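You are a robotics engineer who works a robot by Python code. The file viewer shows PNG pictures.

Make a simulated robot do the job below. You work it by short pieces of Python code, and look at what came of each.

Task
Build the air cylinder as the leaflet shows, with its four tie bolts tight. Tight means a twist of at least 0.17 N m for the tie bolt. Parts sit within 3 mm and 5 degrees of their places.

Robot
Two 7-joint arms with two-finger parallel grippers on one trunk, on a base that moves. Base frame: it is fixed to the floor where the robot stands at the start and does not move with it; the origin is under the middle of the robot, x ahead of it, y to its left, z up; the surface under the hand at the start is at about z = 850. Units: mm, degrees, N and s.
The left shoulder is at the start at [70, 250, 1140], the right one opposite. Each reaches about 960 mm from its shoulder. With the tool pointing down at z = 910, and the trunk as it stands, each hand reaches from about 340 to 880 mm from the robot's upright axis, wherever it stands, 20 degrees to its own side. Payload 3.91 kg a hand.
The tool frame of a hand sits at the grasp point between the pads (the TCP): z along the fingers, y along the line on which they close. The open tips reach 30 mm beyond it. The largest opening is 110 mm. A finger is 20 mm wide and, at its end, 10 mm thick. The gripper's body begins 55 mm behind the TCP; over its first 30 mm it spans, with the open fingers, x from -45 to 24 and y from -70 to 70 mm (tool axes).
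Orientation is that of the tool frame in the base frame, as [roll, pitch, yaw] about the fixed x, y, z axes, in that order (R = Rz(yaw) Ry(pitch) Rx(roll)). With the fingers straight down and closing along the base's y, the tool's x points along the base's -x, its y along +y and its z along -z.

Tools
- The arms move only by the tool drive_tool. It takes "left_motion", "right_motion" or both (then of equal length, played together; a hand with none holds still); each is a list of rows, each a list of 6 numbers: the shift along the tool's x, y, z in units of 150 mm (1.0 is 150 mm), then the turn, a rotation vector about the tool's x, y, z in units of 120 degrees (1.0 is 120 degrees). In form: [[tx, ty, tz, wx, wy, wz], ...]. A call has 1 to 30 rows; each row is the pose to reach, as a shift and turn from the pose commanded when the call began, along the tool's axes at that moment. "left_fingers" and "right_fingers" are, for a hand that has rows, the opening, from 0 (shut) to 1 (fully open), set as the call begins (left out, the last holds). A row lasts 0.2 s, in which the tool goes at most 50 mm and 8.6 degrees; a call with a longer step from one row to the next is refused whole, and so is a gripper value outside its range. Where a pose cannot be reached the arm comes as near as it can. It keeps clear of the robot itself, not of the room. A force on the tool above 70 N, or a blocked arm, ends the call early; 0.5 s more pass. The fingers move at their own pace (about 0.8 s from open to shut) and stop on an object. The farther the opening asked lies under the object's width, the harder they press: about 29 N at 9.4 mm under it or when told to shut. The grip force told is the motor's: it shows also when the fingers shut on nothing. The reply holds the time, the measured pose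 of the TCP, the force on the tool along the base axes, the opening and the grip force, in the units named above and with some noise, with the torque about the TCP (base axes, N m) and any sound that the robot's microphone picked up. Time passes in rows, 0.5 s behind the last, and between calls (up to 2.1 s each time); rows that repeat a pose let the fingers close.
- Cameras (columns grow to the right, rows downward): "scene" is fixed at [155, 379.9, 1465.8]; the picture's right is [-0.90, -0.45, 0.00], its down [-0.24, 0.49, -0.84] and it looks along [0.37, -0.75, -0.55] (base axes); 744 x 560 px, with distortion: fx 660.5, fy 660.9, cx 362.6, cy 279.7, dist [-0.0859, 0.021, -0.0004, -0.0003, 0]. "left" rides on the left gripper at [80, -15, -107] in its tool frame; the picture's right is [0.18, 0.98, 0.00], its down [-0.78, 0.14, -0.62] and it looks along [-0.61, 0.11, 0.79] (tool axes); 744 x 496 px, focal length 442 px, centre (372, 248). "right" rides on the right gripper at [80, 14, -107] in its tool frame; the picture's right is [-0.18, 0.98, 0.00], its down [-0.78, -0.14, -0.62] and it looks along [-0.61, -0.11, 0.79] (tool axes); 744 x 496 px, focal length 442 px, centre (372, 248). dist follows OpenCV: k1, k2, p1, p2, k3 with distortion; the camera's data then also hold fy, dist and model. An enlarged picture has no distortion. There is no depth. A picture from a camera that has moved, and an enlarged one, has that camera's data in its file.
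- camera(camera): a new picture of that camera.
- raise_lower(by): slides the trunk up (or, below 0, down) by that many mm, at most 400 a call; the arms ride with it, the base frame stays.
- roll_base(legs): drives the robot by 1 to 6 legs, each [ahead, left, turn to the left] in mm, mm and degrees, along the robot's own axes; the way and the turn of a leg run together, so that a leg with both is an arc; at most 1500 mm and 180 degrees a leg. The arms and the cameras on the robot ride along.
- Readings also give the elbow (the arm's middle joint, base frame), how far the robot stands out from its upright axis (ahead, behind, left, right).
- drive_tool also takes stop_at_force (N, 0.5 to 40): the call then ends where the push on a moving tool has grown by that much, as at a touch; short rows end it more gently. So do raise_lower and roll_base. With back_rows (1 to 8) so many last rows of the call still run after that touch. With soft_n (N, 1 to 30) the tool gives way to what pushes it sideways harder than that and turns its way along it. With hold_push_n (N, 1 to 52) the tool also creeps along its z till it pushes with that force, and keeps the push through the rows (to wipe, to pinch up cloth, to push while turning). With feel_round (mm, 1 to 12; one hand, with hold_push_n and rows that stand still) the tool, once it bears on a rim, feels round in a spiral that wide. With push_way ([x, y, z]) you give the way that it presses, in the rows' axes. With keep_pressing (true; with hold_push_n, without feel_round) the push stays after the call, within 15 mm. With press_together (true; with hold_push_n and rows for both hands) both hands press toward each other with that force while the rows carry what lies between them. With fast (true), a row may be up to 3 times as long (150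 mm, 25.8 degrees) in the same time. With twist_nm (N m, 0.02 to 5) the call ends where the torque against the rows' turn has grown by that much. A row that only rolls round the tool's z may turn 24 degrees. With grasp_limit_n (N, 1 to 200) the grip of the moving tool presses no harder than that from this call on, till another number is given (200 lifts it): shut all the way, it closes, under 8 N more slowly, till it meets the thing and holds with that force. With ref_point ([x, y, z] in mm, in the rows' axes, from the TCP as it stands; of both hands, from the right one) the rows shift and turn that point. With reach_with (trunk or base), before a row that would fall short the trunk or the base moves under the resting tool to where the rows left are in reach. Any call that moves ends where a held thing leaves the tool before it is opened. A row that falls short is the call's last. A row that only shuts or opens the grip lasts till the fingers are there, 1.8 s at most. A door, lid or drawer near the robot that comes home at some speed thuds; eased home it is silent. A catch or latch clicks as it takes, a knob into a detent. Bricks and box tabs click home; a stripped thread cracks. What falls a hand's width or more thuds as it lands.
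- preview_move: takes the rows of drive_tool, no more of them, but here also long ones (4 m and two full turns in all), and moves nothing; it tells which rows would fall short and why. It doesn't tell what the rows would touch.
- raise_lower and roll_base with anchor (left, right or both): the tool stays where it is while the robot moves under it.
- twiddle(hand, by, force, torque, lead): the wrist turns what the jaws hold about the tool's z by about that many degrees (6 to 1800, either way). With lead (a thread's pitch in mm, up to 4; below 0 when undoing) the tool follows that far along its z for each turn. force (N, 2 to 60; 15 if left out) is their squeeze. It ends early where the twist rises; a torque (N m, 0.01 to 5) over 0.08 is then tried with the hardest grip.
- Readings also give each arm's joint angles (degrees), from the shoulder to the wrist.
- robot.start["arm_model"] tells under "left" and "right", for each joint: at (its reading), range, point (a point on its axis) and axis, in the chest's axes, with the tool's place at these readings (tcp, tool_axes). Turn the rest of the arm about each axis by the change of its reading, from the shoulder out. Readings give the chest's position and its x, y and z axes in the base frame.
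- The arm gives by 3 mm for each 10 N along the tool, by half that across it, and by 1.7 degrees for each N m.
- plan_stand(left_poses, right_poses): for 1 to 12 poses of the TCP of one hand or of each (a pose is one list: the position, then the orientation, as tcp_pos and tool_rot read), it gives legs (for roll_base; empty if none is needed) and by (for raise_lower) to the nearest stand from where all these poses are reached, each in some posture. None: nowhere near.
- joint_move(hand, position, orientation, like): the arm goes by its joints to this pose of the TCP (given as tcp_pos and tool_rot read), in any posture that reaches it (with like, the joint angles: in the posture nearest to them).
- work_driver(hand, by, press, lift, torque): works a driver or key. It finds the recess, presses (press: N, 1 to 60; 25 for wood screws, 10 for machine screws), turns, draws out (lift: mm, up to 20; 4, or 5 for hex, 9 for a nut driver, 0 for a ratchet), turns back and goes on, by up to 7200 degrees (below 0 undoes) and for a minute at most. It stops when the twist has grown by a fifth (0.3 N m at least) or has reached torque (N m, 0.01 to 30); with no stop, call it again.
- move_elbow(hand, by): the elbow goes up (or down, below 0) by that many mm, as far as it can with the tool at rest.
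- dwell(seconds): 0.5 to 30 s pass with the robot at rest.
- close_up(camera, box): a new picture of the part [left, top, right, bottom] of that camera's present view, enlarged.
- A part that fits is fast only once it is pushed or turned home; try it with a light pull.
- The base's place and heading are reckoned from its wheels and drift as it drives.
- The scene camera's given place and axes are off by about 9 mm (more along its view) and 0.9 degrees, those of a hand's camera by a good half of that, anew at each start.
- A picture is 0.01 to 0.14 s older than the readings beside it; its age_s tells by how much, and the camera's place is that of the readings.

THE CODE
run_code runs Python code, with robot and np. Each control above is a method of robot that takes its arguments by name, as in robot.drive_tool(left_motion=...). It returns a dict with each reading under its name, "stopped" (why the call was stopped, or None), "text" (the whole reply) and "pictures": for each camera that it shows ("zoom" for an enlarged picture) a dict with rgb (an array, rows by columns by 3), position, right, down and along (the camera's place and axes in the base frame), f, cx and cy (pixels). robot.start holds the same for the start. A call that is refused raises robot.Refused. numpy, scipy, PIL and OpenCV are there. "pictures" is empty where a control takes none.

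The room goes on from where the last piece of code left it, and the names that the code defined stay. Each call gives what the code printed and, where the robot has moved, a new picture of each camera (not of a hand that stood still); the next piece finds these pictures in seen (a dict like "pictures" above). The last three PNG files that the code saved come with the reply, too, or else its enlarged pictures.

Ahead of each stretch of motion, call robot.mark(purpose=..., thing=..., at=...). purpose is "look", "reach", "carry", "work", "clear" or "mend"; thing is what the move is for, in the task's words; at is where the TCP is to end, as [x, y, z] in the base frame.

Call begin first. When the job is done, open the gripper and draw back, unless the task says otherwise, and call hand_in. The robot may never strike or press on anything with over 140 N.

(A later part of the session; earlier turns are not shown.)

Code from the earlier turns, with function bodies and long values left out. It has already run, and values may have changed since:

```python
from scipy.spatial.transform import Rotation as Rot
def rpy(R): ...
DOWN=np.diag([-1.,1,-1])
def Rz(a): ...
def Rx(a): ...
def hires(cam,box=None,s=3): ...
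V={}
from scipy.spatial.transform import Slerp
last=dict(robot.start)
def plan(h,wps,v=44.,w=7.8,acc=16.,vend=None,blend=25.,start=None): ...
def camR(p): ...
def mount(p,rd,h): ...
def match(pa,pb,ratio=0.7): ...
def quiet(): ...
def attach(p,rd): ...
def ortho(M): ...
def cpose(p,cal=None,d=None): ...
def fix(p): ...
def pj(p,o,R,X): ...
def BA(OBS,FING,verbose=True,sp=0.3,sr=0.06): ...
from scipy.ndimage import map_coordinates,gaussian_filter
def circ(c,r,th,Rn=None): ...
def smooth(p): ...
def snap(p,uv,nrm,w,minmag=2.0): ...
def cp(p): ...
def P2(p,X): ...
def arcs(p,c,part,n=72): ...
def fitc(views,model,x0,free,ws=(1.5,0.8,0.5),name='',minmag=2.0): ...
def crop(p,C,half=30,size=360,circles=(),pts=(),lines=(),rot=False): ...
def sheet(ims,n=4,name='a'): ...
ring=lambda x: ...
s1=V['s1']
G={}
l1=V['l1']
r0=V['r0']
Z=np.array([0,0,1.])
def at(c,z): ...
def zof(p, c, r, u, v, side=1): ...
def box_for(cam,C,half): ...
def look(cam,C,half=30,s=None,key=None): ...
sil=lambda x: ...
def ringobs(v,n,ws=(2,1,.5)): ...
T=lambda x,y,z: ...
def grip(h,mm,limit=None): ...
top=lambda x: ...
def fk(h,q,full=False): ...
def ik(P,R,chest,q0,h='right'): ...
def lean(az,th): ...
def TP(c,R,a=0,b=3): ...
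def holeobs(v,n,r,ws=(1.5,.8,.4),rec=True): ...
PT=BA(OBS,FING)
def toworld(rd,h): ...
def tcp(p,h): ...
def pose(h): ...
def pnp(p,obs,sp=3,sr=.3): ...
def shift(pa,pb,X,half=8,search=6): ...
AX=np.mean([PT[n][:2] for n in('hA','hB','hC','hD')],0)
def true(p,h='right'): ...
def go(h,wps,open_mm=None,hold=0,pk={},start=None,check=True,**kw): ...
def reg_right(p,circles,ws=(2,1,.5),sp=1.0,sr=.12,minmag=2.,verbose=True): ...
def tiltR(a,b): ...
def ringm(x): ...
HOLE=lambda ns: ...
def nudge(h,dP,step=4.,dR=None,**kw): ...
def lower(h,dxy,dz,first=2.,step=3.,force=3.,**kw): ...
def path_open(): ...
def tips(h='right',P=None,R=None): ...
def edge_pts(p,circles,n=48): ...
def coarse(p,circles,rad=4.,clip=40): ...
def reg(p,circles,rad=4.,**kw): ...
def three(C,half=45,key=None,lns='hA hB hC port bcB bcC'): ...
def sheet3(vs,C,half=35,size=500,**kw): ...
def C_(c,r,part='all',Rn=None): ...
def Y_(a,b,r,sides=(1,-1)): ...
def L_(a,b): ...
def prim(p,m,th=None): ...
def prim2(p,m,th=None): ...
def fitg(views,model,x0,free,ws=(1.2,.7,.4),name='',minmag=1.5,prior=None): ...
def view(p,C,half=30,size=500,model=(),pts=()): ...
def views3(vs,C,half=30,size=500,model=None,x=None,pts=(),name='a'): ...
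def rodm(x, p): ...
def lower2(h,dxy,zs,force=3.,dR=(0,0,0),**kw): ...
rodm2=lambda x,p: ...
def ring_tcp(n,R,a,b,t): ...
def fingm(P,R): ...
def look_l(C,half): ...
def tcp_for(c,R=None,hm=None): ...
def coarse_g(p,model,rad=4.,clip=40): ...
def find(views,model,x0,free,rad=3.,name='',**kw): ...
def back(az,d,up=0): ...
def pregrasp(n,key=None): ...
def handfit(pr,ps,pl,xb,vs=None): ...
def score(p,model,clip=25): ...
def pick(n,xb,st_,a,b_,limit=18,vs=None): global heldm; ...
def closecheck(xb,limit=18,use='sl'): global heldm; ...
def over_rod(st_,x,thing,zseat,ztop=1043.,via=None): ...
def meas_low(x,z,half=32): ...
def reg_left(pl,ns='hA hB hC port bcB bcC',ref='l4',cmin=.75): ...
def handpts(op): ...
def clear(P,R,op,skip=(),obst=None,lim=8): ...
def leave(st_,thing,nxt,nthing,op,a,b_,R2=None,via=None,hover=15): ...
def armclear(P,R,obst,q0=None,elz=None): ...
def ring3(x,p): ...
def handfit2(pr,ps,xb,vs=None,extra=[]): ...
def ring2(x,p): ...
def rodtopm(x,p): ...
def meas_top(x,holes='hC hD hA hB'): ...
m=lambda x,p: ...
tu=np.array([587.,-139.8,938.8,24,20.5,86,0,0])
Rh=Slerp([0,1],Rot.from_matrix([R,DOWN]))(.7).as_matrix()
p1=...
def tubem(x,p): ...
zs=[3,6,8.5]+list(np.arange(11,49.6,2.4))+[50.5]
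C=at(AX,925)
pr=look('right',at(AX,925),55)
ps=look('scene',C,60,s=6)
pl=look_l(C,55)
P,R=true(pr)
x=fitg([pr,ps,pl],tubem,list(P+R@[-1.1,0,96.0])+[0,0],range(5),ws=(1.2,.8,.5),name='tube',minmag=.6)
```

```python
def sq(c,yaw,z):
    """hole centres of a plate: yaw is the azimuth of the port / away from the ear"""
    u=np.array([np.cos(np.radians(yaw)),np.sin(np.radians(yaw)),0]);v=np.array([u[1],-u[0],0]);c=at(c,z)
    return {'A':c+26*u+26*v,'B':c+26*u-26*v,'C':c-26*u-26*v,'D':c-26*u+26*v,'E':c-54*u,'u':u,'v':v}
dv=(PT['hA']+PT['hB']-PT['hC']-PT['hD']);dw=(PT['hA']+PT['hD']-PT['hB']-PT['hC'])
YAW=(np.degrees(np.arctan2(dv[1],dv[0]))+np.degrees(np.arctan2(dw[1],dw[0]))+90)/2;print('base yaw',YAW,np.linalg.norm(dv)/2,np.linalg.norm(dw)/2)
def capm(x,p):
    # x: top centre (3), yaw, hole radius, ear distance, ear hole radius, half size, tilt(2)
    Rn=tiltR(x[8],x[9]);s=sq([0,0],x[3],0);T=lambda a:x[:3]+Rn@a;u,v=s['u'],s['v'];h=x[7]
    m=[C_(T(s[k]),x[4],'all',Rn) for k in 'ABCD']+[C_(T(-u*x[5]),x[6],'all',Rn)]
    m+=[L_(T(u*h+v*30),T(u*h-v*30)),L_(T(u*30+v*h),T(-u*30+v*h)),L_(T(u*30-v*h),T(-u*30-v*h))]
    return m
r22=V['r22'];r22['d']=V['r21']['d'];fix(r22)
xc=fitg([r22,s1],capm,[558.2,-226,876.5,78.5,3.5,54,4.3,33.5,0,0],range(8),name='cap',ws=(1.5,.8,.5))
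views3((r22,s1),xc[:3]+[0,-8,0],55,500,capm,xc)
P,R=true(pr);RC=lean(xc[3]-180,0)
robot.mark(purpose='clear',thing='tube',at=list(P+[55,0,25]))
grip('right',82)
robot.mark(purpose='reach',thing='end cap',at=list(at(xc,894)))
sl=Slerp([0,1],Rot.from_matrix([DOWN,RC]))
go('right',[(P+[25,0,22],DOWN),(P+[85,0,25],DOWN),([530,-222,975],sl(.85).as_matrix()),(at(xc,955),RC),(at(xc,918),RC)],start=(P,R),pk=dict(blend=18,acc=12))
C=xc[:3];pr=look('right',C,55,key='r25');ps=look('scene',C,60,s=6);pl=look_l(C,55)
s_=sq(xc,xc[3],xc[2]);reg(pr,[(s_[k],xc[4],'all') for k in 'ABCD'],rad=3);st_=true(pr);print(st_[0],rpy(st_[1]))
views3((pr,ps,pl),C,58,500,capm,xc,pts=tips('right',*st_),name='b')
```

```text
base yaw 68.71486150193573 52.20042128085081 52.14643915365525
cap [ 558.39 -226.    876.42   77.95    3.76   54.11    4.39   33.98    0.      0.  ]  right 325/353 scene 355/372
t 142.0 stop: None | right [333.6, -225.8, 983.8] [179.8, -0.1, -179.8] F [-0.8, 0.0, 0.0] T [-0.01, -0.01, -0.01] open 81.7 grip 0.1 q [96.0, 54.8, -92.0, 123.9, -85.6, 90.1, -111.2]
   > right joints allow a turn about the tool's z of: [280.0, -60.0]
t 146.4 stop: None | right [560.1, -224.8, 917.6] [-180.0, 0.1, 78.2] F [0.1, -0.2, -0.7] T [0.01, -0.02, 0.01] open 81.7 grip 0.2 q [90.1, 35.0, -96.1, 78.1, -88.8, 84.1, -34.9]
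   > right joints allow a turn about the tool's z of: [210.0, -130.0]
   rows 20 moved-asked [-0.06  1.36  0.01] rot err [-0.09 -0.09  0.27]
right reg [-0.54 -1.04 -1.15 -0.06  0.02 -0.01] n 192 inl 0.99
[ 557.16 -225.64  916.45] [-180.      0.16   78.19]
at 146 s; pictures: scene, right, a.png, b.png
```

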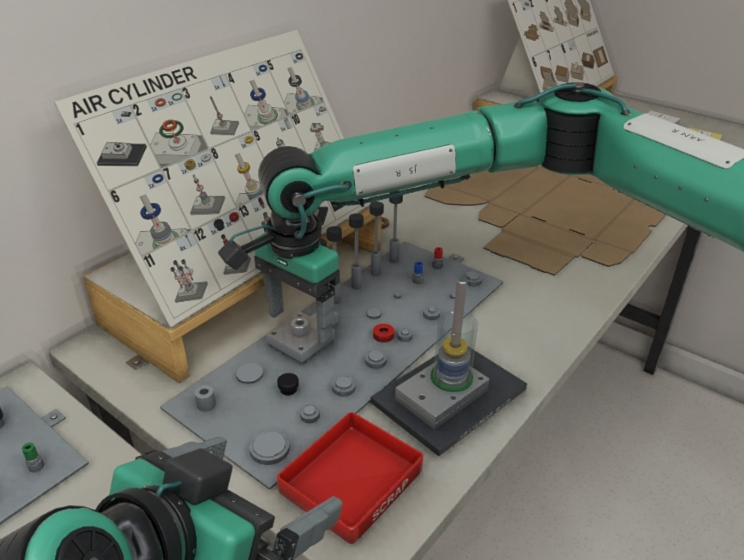

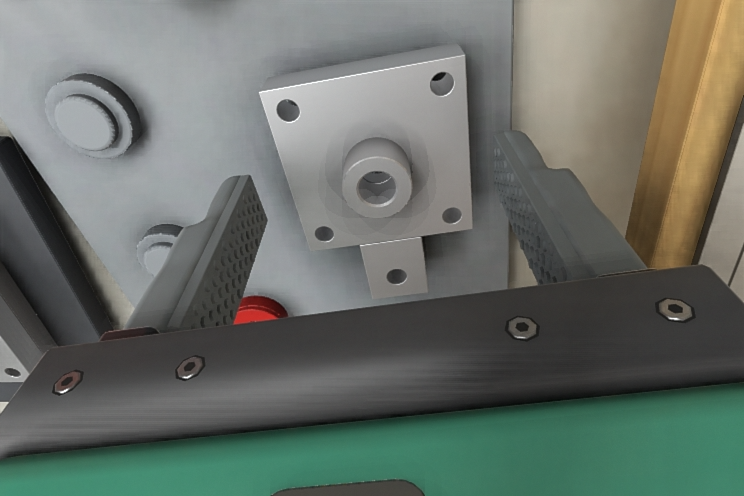

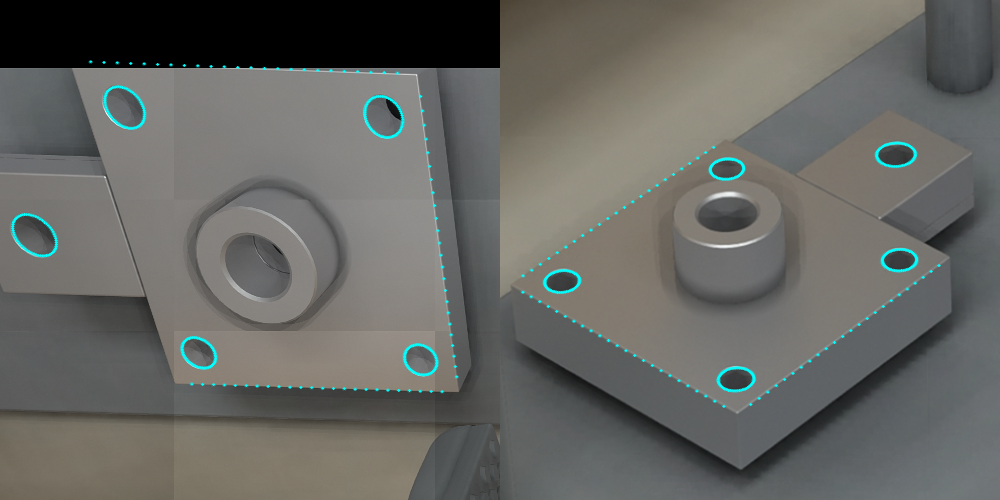

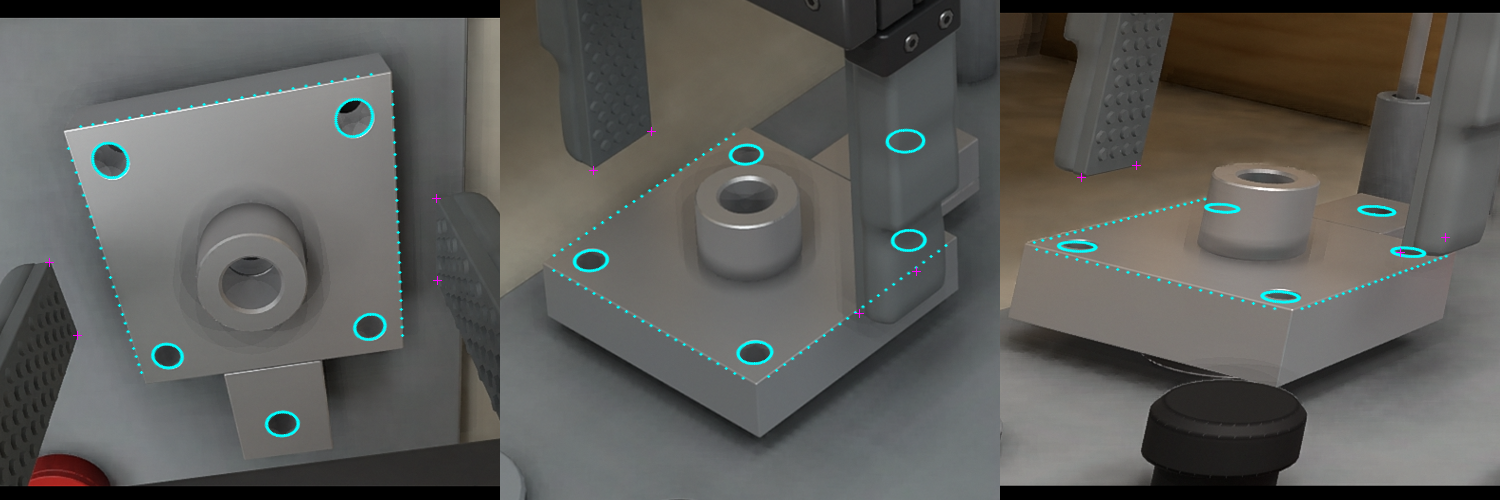

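```python
go('right',[(at(xc,890.9),RC)],start=st_,pk=dict(acc=8))
grip('right',0,28)
pr=look('right',xc[:3],52,key='r26');ps=look('scene',xc[:3],60,s=6)
xc2=fitg([ps],capm,xc,[0,1,3],name='cap',ws=(1.2,.6,.4))
s_=sq(xc2,xc2[3],xc2[2]);reg(pr,[(s_[k],xc[4],'all') for k in 'ABCD'],rad=3,sr=.2);P,R=true(pr);print(P,rpy(R))
heldc=R.T@(xc2[:3]-P);relyaw=xc2[3]-rpy(R)[2];print('cap top centre in tool',heldc,'rel yaw',relyaw,'opening',last['right_opening'])
assert 64<last['right_opening']<69.5
RB=Rz(YAW-xc2[3])@R
tc=lambda z:at(AX,z)-RB@heldc
robot.mark(purpose='carry',thing='end cap',at=list(tc(990.2)))
go('right',[(P+[0,0,50],R),(tc(1085)+[80,0,0],RB),(tc(1085),RB),(tc(1064),RB)],start=(P,R),pk=dict(blend=18,acc=11,v=40))
C=at(AX,1045);pr=look('right',at(AX,1050),55,key='r27');ps=look('scene',C,60,s=6);pl=look_l(C,52)
views3((pr,ps,pl),C,58,550)
```

```text
t 147.7 stop: None | right [560.9, -225.2, 889.7] [179.7, -0.1, 77.7] F [-0.5, -0.7, -0.2] T [0.03, 0.0, -0.01] open 81.7 grip 0.0 q [88.1, 34.7, -96.6, 77.5, -90.2, 81.7, -34.7]
   > right joints allow a turn about the tool's z of: [200.0, -130.0]
   rows 4 moved-asked [-0.43 -0.04 -2.35] rot err [-0.03 -0.3  -0.26]
t 149.0 stop: None | right [560.6, -226.1, 891.6] [180.0, -0.1, 77.5] F [-1.5, 0.4, 1.1] T [0.02, 0.05, 0.0] open 67.9 grip 28.8 q [88.0, 34.7, -96.5, 77.3, -90.0, 81.9, -34.9]
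   > right joints allow a turn about the tool's z of: [200.0, -130.0]
cap [ 559.06 -226.72  876.42   77.7     3.76   54.11    4.39   33.98    0.      0.  ]  scene 243/253
right reg [ 0.81 -0.92 -1.12 -0.1  -0.02  0.11] n 192 inl 1.0
[ 559.01 -226.82  890.48] [179.96  -0.01  77.61]
cap top centre in tool [ 0.1   0.02 14.06] rel yaw 0.09575374616140664 opening 67.9
t 152.7 stop: None | right [335.9, -226.6, 1078.8] [179.8, -0.5, 69.0] F [-1.1, 0.5, -2.5] T [-0.01, -0.01, 0.01] open 67.9 grip 28.8 q [106.4, 53.6, -88.5, 120.6, -74.4, 97.2, -0.9]
   > right joints allow a turn about the tool's z of: [190.0, -170.0]
   rows 13 moved-asked [ 1.13 -1.86 -0.38] rot err [ 0.3  -0.35  0.49]
at 153 s; pictures: scene, right, a.png
```

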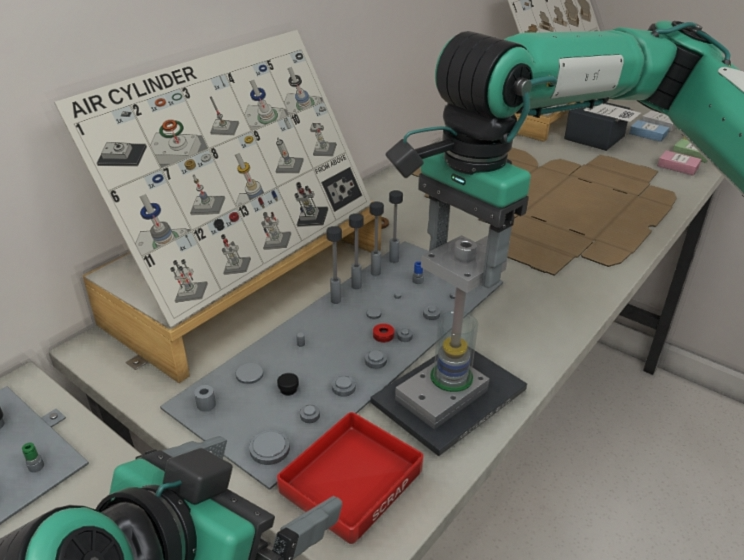

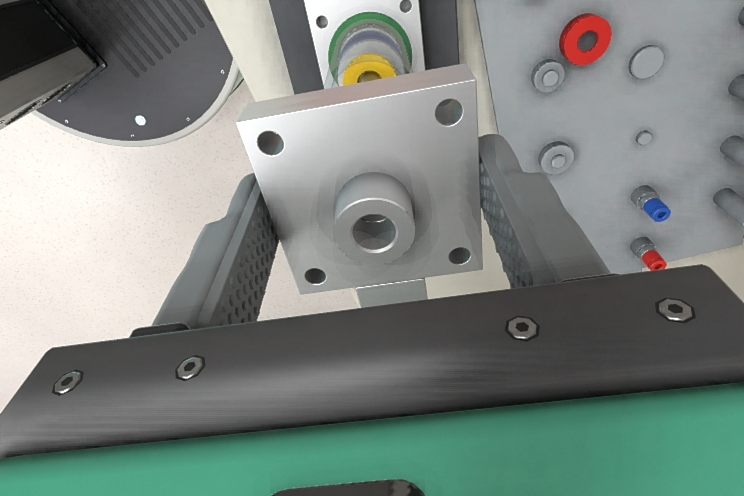

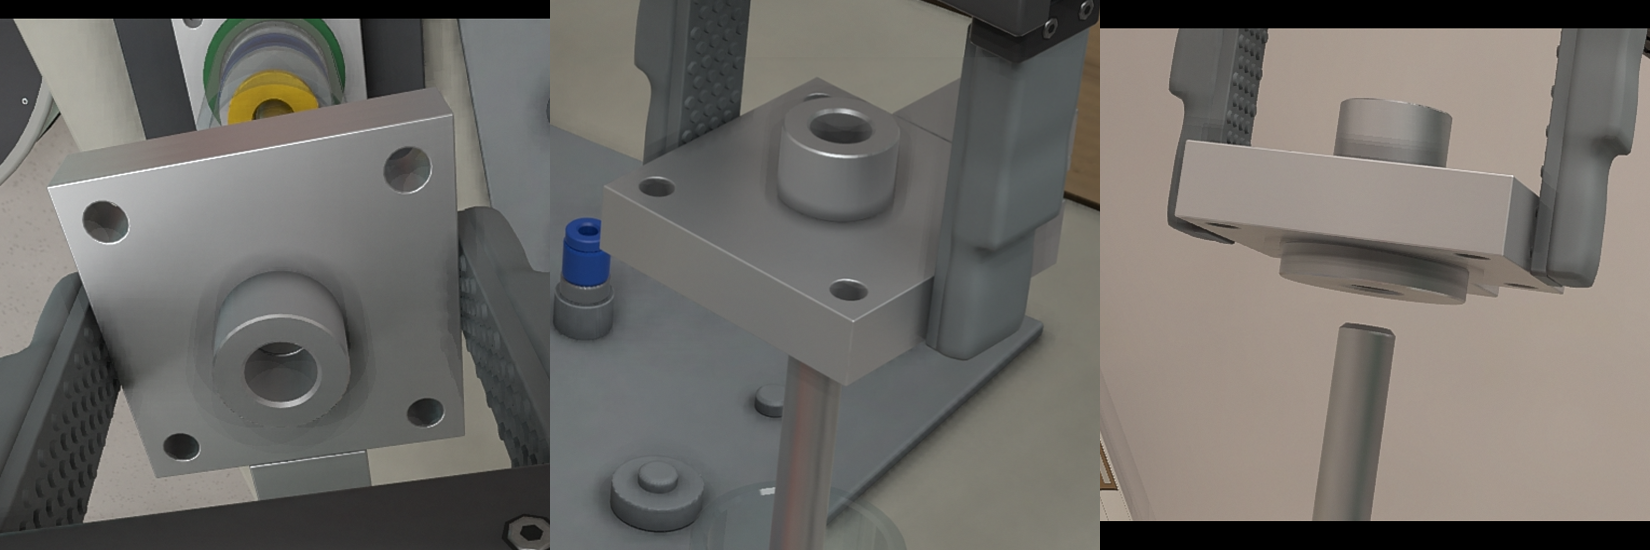

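```python
def capm2(x,p):
    Rn=tiltR(x[8],x[9]);s=sq([0,0],x[3],0);T=lambda a:x[:3]+Rn@a;u,v=s['u'],s['v'];h=x[7];t=Z*16
    if p['cam']=='right': return [C_(T(s[k]),x[4],'all',Rn) for k in 'ABCD']+[L_(T(u*h+v*30),T(u*h-v*30))]
    m=[L_(T(u*h+v*30),T(u*h-v*30)),L_(T(u*h+v*30-t),T(u*h-v*30-t)),L_(T(u*h+v*h-Z),T(u*h+v*h-Z*15)),L_(T(u*h-v*h-Z),T(u*h-v*h-Z*15)),Y_(T(Z*5),T(Z*14),x[10])]
    if p['cam']=='scene': m+=[C_(T(s[k]),x[4],'all',Rn) for k in 'AB']+[L_(T(u*30+v*h),T(u*5+v*h))]
    else: m+=[Y_(T(-Z*19),T(-Z*22.5),x[11])]
    return m
pw=fix(attach(hires('right',[280,0,720,280],4),last))
cs=HOLE('hA hB')+[(at(AX,888),27,'near')]+[(G['red'][:3]-[0,0,.3],15.1,'all')]
reg(pw,cs[:3],rad=3);reg_right(pw,cs,ws=(.8,.5));P,R=true(pw);print(P,rpy(R),'cap by hand',P+R@heldc,rpy(R)[2]+relyaw)
x0=list(P+R@heldc)+[YAW,3.76,54.1,4.4,34,0,0,11.9,19.9]
xs=find([ps,pl],capm2,x0,[0,1,2,3,8,9,10,11],name='cap scene+left',rad=2)
pr['d']=pw['d'];fix(pr)
xa=fitg([pr,ps,pl],capm2,xs,[0,1,2,3,8,9],name='cap all')
xt=find([pl],rodtopm,list(at(AX,1034)),[0,2],name='rod top')
sheet([view(pw,at(AX,900),50,500,[C_(*c) for c in cs]),view(ps,C,55,500,capm2(xa,ps)),view(pl,C,55,500,capm2(xa,pl))],3)
```

```text
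right reg [-0.64 -0.46 -0.03 -0.02  0.04  0.07] n 99 inl 0.95
right reg [-0.58 -0.48 -0.12 -0.01  0.05  0.07] n 132 inl 0.86
[ 332.92 -226.88 1078.68] [179.84  -0.47  69.07] cap by hand [ 333.05 -226.7  1064.63] 69.1612318097051
cap scene+left [ 333.4  -226.24 1065.24   69.01    3.76   54.1     4.4    34.     -0.32    0.24   11.96   19.71]  scene 233/257 left 147/159
cap all [ 333.28 -226.56 1064.87   68.98    3.76   54.1     4.4    34.      0.42   -0.03   11.96   19.71]  right 215/264 scene 147/263 left 156/158
rod top [ 333.06 -225.37 1033.95]  left 61/61
at 153 s; pictures: a.png
```

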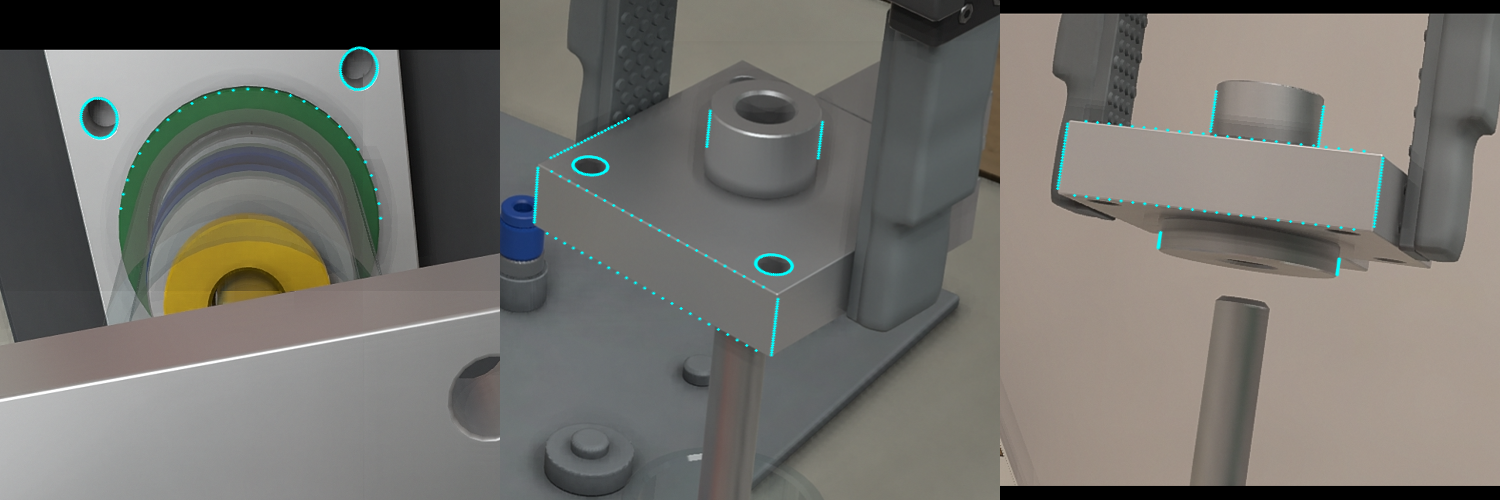

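```python
r=lower2('right',(-0.15,1.05),[1.5,3.5,5.5,7.5,9.5,11.5,14,17,21,25],force=4,dR=(0,0,-.3))
if not r['stopped']:
    zs=list(np.linspace(0,52,12)[1:])+[55,57,59,61,63,65,66.8]
    r=lower2('right',(0,0),zs[:13],force=5,soft_n=2)
C=at(AX,985);pr=look('right',at(AX,990),55,key='r28');ps=look('scene',C,60,s=6);pl=look_l(C,52)
P,R=pose('right');x0=xa.copy();x0[:3]=P+R@heldc
xs=find([ps,pl],capm2,x0,[0,1,2,3,8,9],name='cap scene+left',rad=2.5)
views3((pr,ps,pl),C,55,500)
```

```text
t 155.2 stop: None | right [334.8, -226.0, 1054.2] [179.9, -0.4, 68.5] F [-0.4, 0.4, -2.9] T [0.01, 0.0, -0.02] open 67.9 grip 29.0 q [103.8, 54.1, -90.1, 122.0, -77.5, 94.7, 0.0]
   > right joints allow a turn about the tool's z of: [170.0, -170.0]
   moved [ -1.1   0.6 -24.6] asked (-0.15, 1.05) -25
t 158.2 stop: stopped in row 13 (right hand): the force on the tool changed by as much as was asked; the commanded pose now lies on the row's line, as far along as the tool got | right [335.2, -225.5, 1003.6] [180.0, -0.3, 68.5] F [0.3, -0.3, -1.1] T [-0.01, -0.05, -0.04] open 67.9 grip 29.4 q [98.7, 54.7, -92.3, 123.7, -83.5, 90.8, 0.5]
   > right joints allow a turn about the tool's z of: [170.0, -170.0]
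   > stopped in row 13 (right hand): the force on the tool changed by as much as was asked; the commanded pose now lies on the row's line, as far along as the tool got
   moved [  0.4   0.5 -50.6] asked (0, 0) -57
cap scene+left [ 332.06 -224.61  989.83   68.34    3.76   54.1     4.4    34.     -0.01    0.26   11.96   19.71]  scene 246/268 left 134/160
at 158 s; pictures: scene, right, a.png
```

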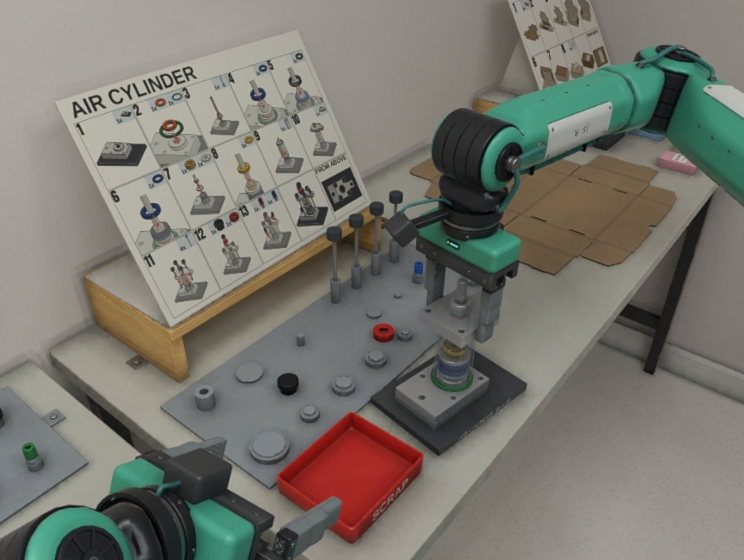

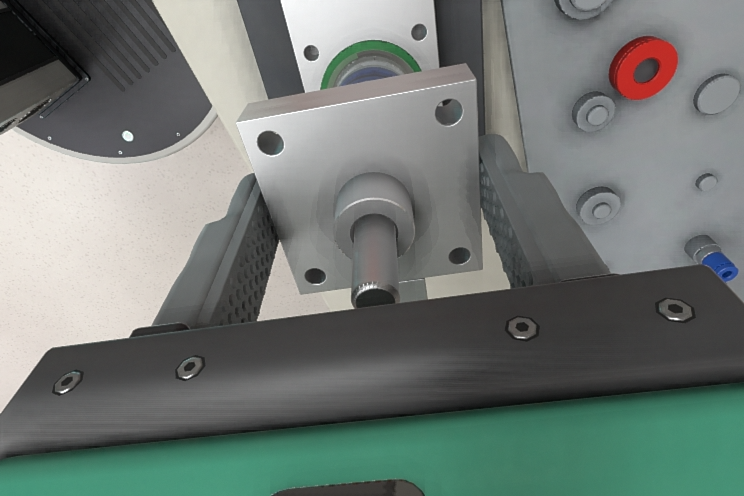

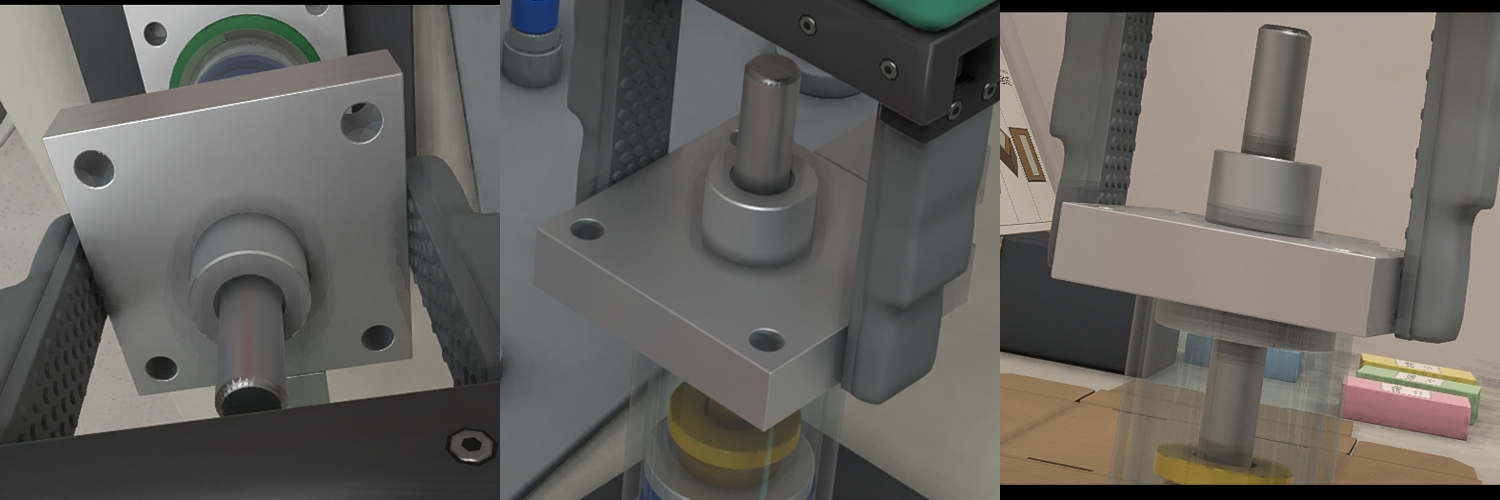

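```python
pw=fix(attach(hires('right',[280,0,720,280],4),last))
cs=HOLE('hA hB')+[(at(AX,888),27,'near')]+[(G['red'][:3]-[0,0,.3],15.1,'all')]
reg(pw,cs[:3],rad=3);reg_right(pw,cs[:3],ws=(.8,.5));P,R=true(pw);print(P,rpy(R),'cap by hand',P+R@heldc,rpy(R)[2]+relyaw)
pr['d']=pw['d'];fix(pr);xa=fitg([pr,ps,pl],capm2,xs,[0,1,2,3,8,9],name='cap all')
pl2=look_l(at(AX,930),55);ps2=look('scene',at(AX,930),60,s=6)
tm=lambda x,p:[Y_(x[:3]+tiltR(x[3],x[4])[:,2]*3,x[:3]+tiltR(x[3],x[4])[:,2]*(80 if p['cam']=='left' else 45),24),C_(x[:3],24,'near')]
fitg([pl2,ps2],tm,[333,-225.6,888.2,0,0],[0,1,4],name='tube',minmag=.6)
bm=lambda x,p:[C_(PT[n]+x[:3],4.3 if n=='port' else 3.5,'all') for n in('hA','hB','hC','port')]
fitg([pl2],bm,[0,0,0],[0,2],name='left view base check');fitg([ps2],bm,[0,0,0],[0,1],name='scene base check')
quiet()
```

```text
right reg [-0.57 -0.18 -0.6   0.    0.02  0.07] n 111 inl 0.91
right reg [-0.58 -0.17 -0.59  0.    0.02  0.06] n 109 inl 0.91
[ 332.22 -225.47 1003.01] [-179.98   -0.29   68.56] cap by hand [ 332.3  -225.31  988.95] 68.6572466252437
cap all [ 332.32 -225.11  989.25   68.63    3.76   54.1     4.4    34.      0.6    -0.02   11.96   19.71]  right 260/264 scene 234/268 left 64/138
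tube [ 333.01 -226.12  888.2     0.      0.05]  left 17/34 scene 54/58
left view base check [-0.34  0.    0.23]  left 109/120
scene base check [0.08 0.04 0.  ]  scene 218/218
at 158 s; pictures: q.png
```

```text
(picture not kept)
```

```python
def boltm(x,p):
    # x: head top centre (3), tilt (2), head r, head h, shank r, visible from, visible to
    Rn=tiltR(x[3],x[4]);u=Rn[:,2];c=x[:3];up=p['position'][2]>c[2]
    m=[C_(c-u*.2,x[5],'far' if up else 'near',Rn),C_(c-u*(x[6]-.2),x[5],'near' if up else 'far',Rn),Y_(c-u*x[8],c-u*(x[8]+x[9])/2,x[7]),Y_(c-u*(x[8]+x[9])/2,c-u*x[9],x[7])]
    return m+([Y_(c-u,c-u*(x[6]-1),x[5])] if p['cam']!='right' else [])
BO={}
for i in range(1,5):
    BO[i]=fitg([s1,l1,r0] if i==1 else [s1,r0],boltm,list(PT['bolt%d'%i])+[0,0,11,14,2.6,36,75],range(8),name='bolt%d'%i,ws=(1.5,.8,.5))
hp=fitg([s1,l1,r0],lambda x,p:[C_(x[:3],x[3],'all')],[565.3,-340.5,893,7.5],range(4),name='holder top',ws=(2.5,1,.5))
views3((s1,l1,r0),at(BO[1],935),60,500,boltm,BO[1],pts=[hp[:3]])
```

```text
bolt1 [ 564.65 -339.8   980.74   -0.18    0.33   11.06   13.76    2.73   36.     75.  ]  scene 97/154 left 82/148 right 86/121
bolt2 [ 554.17 -388.72  980.49   -0.06    0.07   11.14   13.42    2.75   36.     75.  ]  scene 147/149 right 79/122
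bolt3 [ 543.82 -437.75  980.43   -0.03    0.14   11.14   13.49    2.76   36.     75.  ]  scene 150/154 right 78/122
bolt4 [ 533.35 -486.82  980.23   -0.03    0.02   11.16   13.45    2.78   36.     75.  ]  scene 153/154 right 61/117
holder top [ 564.62 -339.76  893.34    8.08]  scene 52/54 left 31/55 right 36/51
at 158 s; pictures: a.png
```

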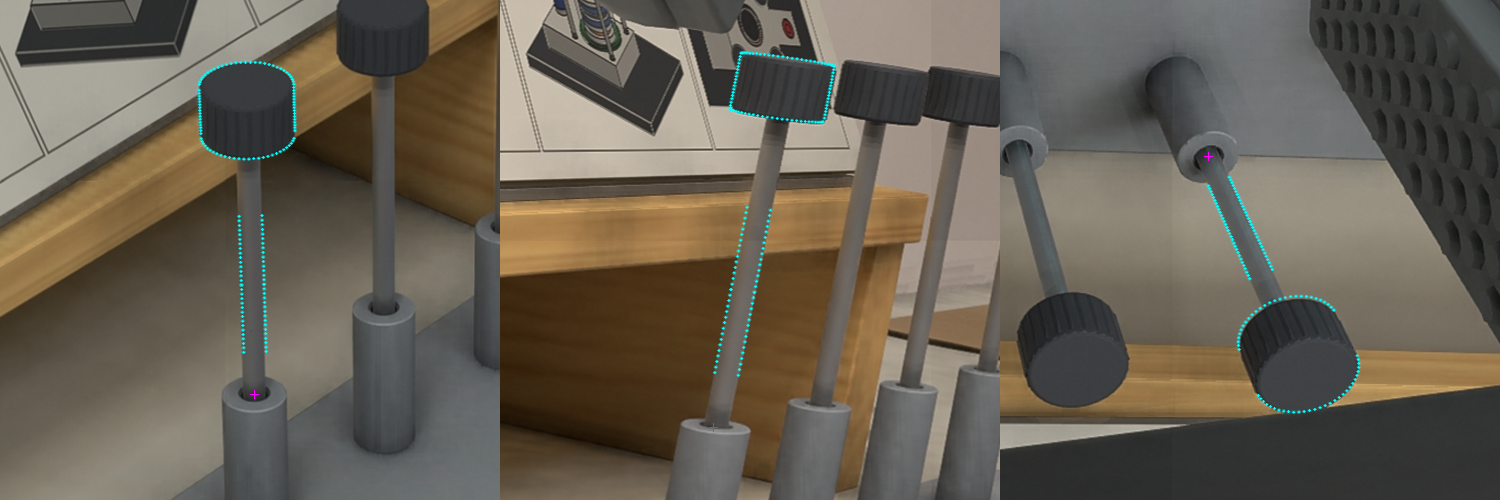

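```python
U=np.array([np.cos(np.radians(YAW)),np.sin(np.radians(YAW)),0]);Vv=np.array([U[1],-U[0],0])
RB=lean(YAW-180,0)
robot.mark(purpose='clear',thing='end cap',at=list(P-42*U+[0,0,30]))
grip('right',78)
b=BO[1];b[:3]=[564.8,-340,980.5];b[3:5]=0
robot.mark(purpose='reach',thing='tie bolt',at=list(at(b,998.5)))
go('right',[(P-15*U+[0,0,26],RB),(P-48*U+[0,0,32],RB),(at(b,1040),RB),(at(b,1019),RB)],start=(P,R),pk=dict(blend=14,acc=12))
def bolt_pre(i):
    b=BO[i];pr=look('right',b[:3]-[0,0,35],62);ps=look('scene',b[:3],40)
    reg(pr,[(b[:3]-[0,0,.2],11.1,'far'),(b[:3]-[0,0,13.3],11.1,'near'),(at(b,893.2),8.05,'near')],rad=4,sp=1.5);P,R=true(pr);print(P,rpy(R))
    return pr,ps,(P,R)
pr,ps,st_=bolt_pre(1)
ps2=look('scene',at(AX,990),55,s=6);pl2=look_l(at(AX,990),52)
xcap=fitg([ps2,pl2],capm2,xs,[0,1,2,3,8,9],name='cap free')
sheet([view(pr,b[:3]-[0,0,30],50,450,boltm(b,pr)),view(ps,b[:3],40,450,boltm(b,ps),tips('right',*st_)),view(ps2,at(AX,990),55,450),view(pl2,at(AX,990),55,450)],4)
```

```text
t 158.7 stop: None | right [334.9, -225.3, 1003.7] [180.0, -0.3, 68.5] F [0.3, -0.1, -0.5] T [0.01, -0.02, 0.0] open 77.9 grip 0.0 q [98.7, 54.7, -92.3, 123.6, -83.4, 90.8, 0.5]
   > right joints allow a turn about the tool's z of: [170.0, -170.0]
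t 161.5 stop: None | right [569.8, -340.6, 1019.3] [179.9, 0.0, 68.6] F [0.9, -0.1, 0.2] T [0.03, -0.02, 0.03] open 77.9 grip 0.1 q [96.6, 43.6, -91.9, 74.0, -86.3, 93.6, -38.1]
   > right joints allow a turn about the tool's z of: [210.0, -130.0]
   rows 12 moved-asked [ 2.32 -0.77 -0.39] rot err [-0.04 -0.07 -0.05]
right reg [-0.78 -0.1   0.25 -0.14  0.03  0.  ] n 68 inl 0.93
[ 566.62 -340.5  1019.55] [179.87   0.14  68.6 ]
cap free [ 332.36 -225.22  989.4    68.4     3.76   54.1     4.4    34.     -0.25    0.24   11.96   19.71]  scene 248/271 left 138/155
at 162 s; pictures: scene, right, a.png
```

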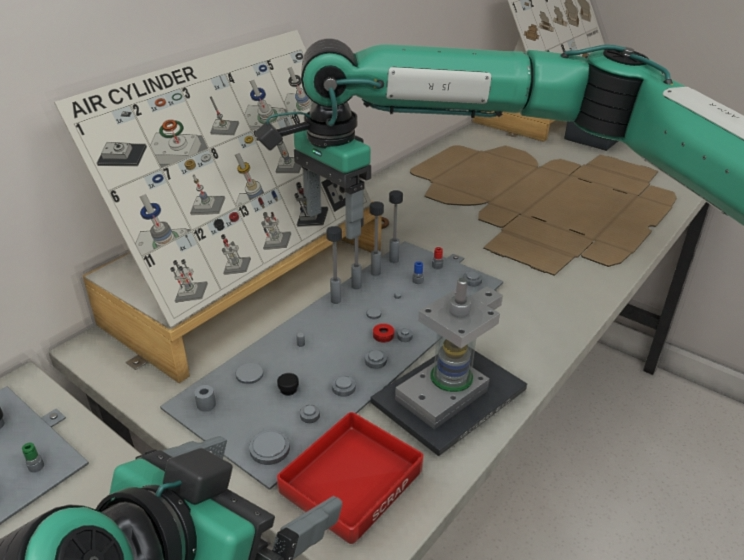

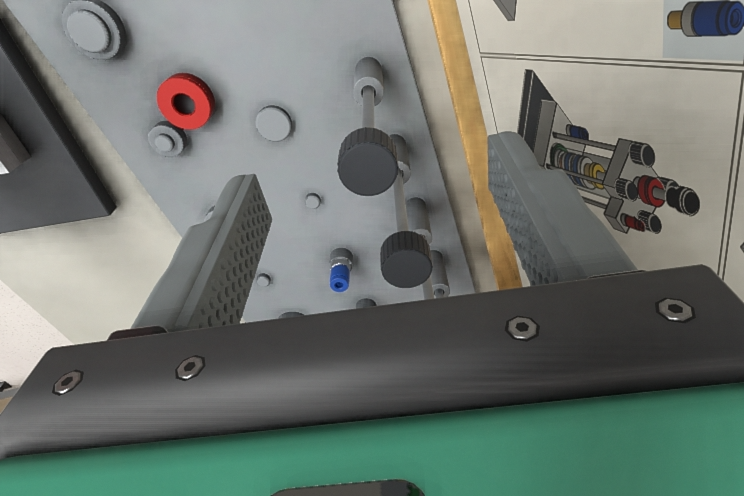

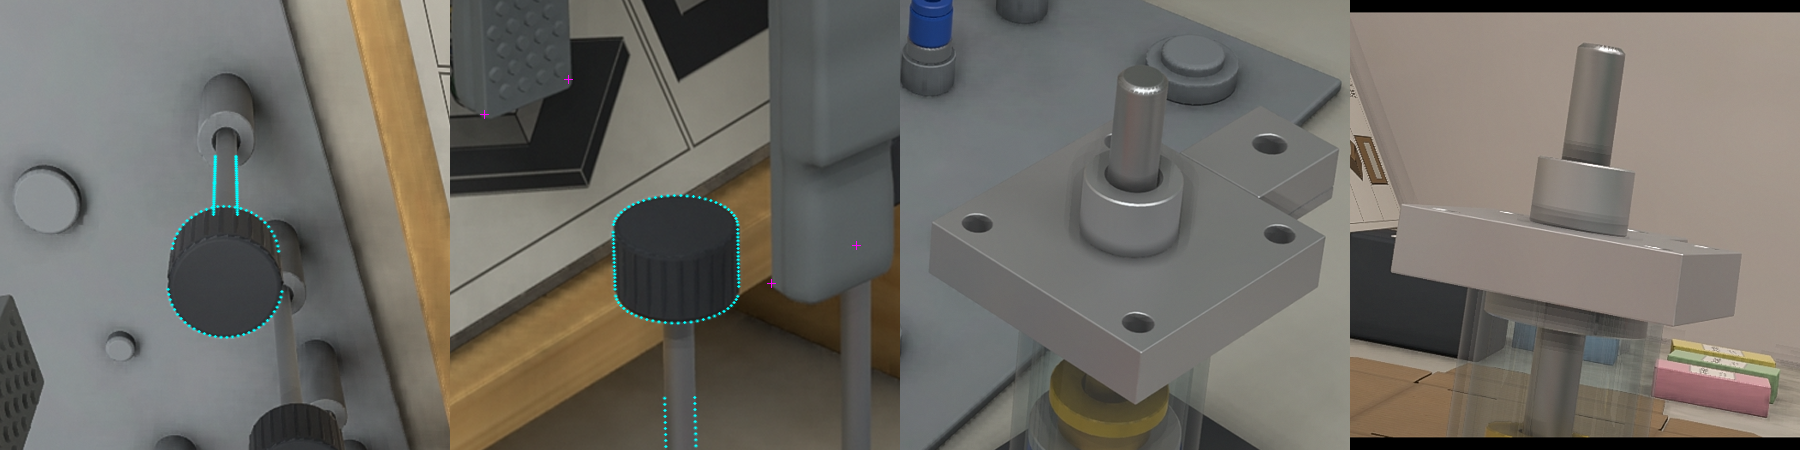

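```python
def bolt_pick(i,st_):
    b=BO[i];go('right',[(at(b,1000.3),RB)],start=st_,open_mm=32,pk=dict(acc=6))
    grip('right',0,24)
    pr,ps,st=bolt_pre(i);assert 19<last['right_opening']<24
    hb=st[1].T@(b[:3]-st[0]);print('head top in tool',hb);return st,hb
def bolt_carry(st,hb,k,R2,via=[]):
    P,R=st;H=sq(xcap,xcap[3],xcap[2])[k]
    tc=lambda z:at(H,z+127.5)-R2@hb
    robot.mark(purpose='carry',thing='tie bolt',at=list(tc(885)))
    go('right',[(P+[0,0,62],R),(P+[-45,10,110],R)]+via+[(tc(1026),R2),(tc(997),R2)],start=st,pk=dict(blend=16,acc=11,v=40))
    return H
st,hb=bolt_pick(1,st_)
H=bolt_carry(st,hb,'A',RB)
C=at(H,1010)
pr=look('right',at(H,1030),75,s=3.5,key='r30');ps=look('scene',at(H,1050),85,s=6);pl=look_l(at(H,1050),85)
views3((pr,ps,pl),at(H,1050),85,600)
```

```text
t 162.8 stop: None | right [565.4, -341.0, 1001.2] [180.0, 0.0, 68.6] F [0.2, -0.4, 0.1] T [0.0, 0.03, 0.0] open 31.6 grip 0.0 q [95.2, 44.0, -92.2, 75.0, -86.9, 92.2, -37.6]
   > right joints allow a turn about the tool's z of: [210.0, -130.0]
   rows 4 moved-asked [-2.58 -0.9   1.15] rot err [-0.14  0.03 -0.11]
t 163.3 stop: None | right [565.1, -340.6, 1001.1] [-179.9, 0.0, 68.6] F [0.1, 0.2, 0.3] T [0.01, -0.02, 0.01] open 20.8 grip 15.7 q [95.2, 44.0, -92.1, 75.1, -86.9, 92.2, -37.5]
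   > right joints allow a turn about the tool's z of: [210.0, -130.0]
right reg [2.31 0.72 1.2  0.01 0.02 0.  ] n 56 inl 0.82
[ 565.01 -339.68 1002.3 ] [-179.88    0.     68.6 ]
head top in tool [-0.37 -0.03 21.8 ]
t 166.3 stop: None | right [364.5, -213.2, 1142.7] [-180.0, 0.0, 68.6] F [0.4, -0.1, -0.3] T [-0.01, -0.01, -0.03] open 20.7 grip 22.5 q [109.8, 48.0, -85.2, 111.4, -70.3, 102.8, -2.3]
   > right joints allow a turn about the tool's z of: [180.0, -170.0]
   rows 13 moved-asked [-1.86 -2.   -2.4 ] rot err [ 0.01  0.02 -0.11]
at 166 s; pictures: scene, right, a.png
```

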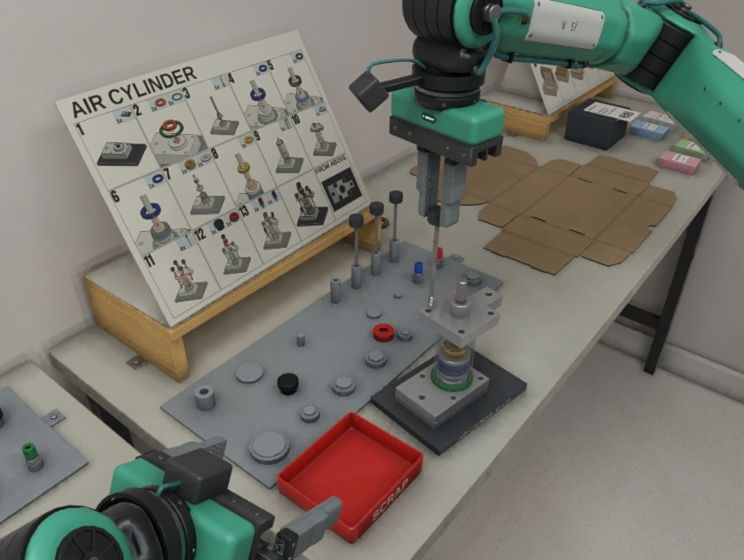

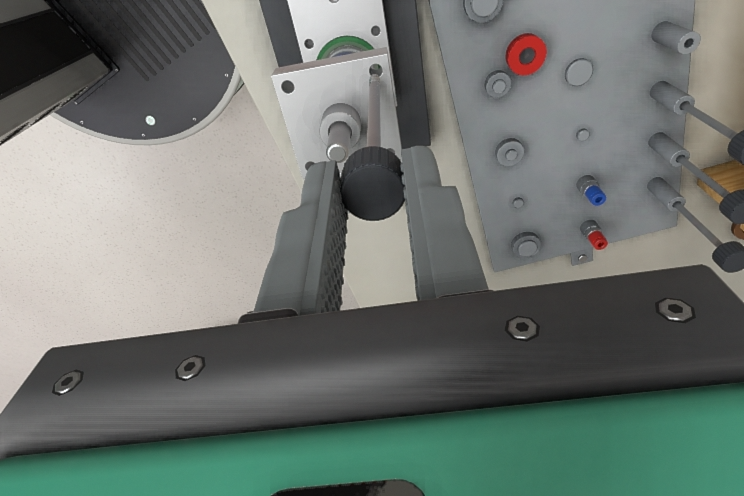

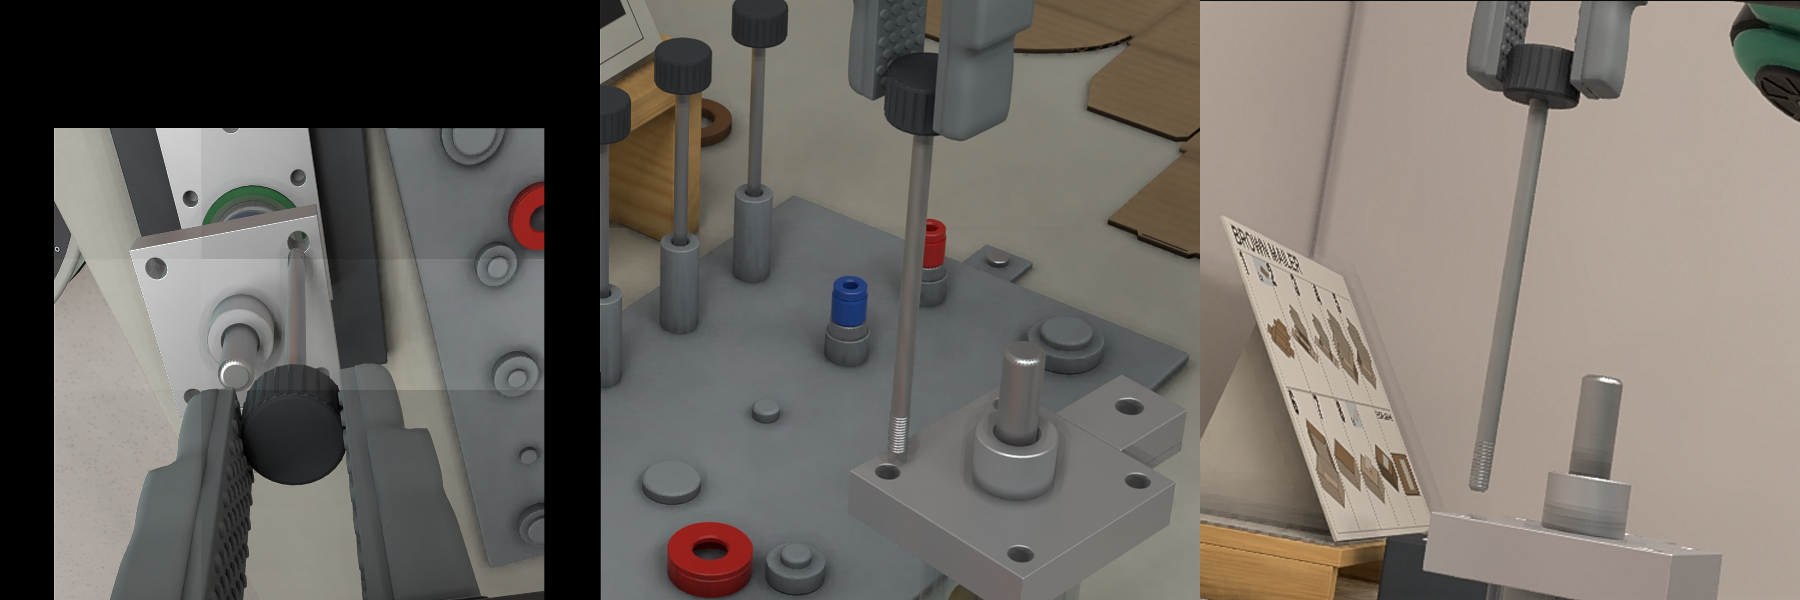

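```python
def heldbolt(x,p):
    # x: tip centre (3), tilt (2), total length
    Rn=tiltR(x[3],x[4]);u=Rn[:,2];t=x[:3];L=x[5];up=p['position'][2]>t[2]
    if p['cam']=='right': return [Y_(t+u*18,t+u*45,2.75),Y_(t+u*45,t+u*75,2.75),C_(t+u*(L-.2),11.1,'far',Rn),C_(t+u*(L-13.3),11.1,'near',Rn)]
    m=[Y_(t+u*18,t+u*55,2.75),Y_(t+u*55,t+u*95,2.75),C_(t,2.2,'near' if up else 'far',Rn)]
    return m+[C_(t+u*(L-.2),11.1,'far' if p['cam']=='scene' else 'near',Rn)]
def bolt_meas(pr,ps,pl,hb,H,caph='AB',baseh='hA hB',L=127.5):
    s_=sq(xcap,xcap[3],xcap[2]);reg(pr,[(s_[k],3.76,'all') for k in caph],rad=4,verbose=False)
    reg_right(pr,[(s_[k],3.76,'all') for k in caph]+HOLE(baseh),ws=(1,.6,.4));P,R=true(pr)
    t0=P+R@hb-Z*L
    x=find([ps,pl],heldbolt,list(t0)+[0,0,L],[0,1,2,4,5],rad=2.5,name='bolt s+l')
    x=fitg([pr,ps,pl],heldbolt,x,range(6),name='bolt all');print('tip - hole',x[:3]-H,'hand',P,rpy(R))
    views3((pr,ps,pl),H+[0,0,10],22,450,heldbolt,x,pts=[H,at(x,H[2])]);return x
xb=bolt_meas(pr,ps,pl,hb,H)
u=tiltR(xb[3],xb[4])[:,2];ss=np.arange(1.5,13.5,.02);q=P2(ps,xb[:3]+ss[:,None]*u+[0.7,2.5,0])
pf=map_coordinates(ps['rgb'].astype(float).mean(2),[q[:,1],q[:,0]],order=1);pf-=pf.mean()
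pp=np.arange(.6,2.5,.01);print('pitch',pp[np.argmax([abs((pf*np.exp(2j*np.pi*ss/a)).sum()) for a in pp])])
```

```text
right reg [ 0.53  0.66  0.36  0.04  0.08 -0.09] n 189 inl 0.98
bolt s+l [ 364.11 -211.39  992.83    0.     -0.52  130.76]  scene 100/109 left 66/90
bolt all [ 364.23 -212.05  992.38   -0.08   -0.54  130.57]  right 104/120 scene 82/106 left 77/90
tip - hole [-1.88 -1.43  2.98] hand [ 362.63 -212.34 1143.06] [-179.91   -0.01   68.51]
pitch 1.0000000000000004
at 166 s; pictures: a.png
```

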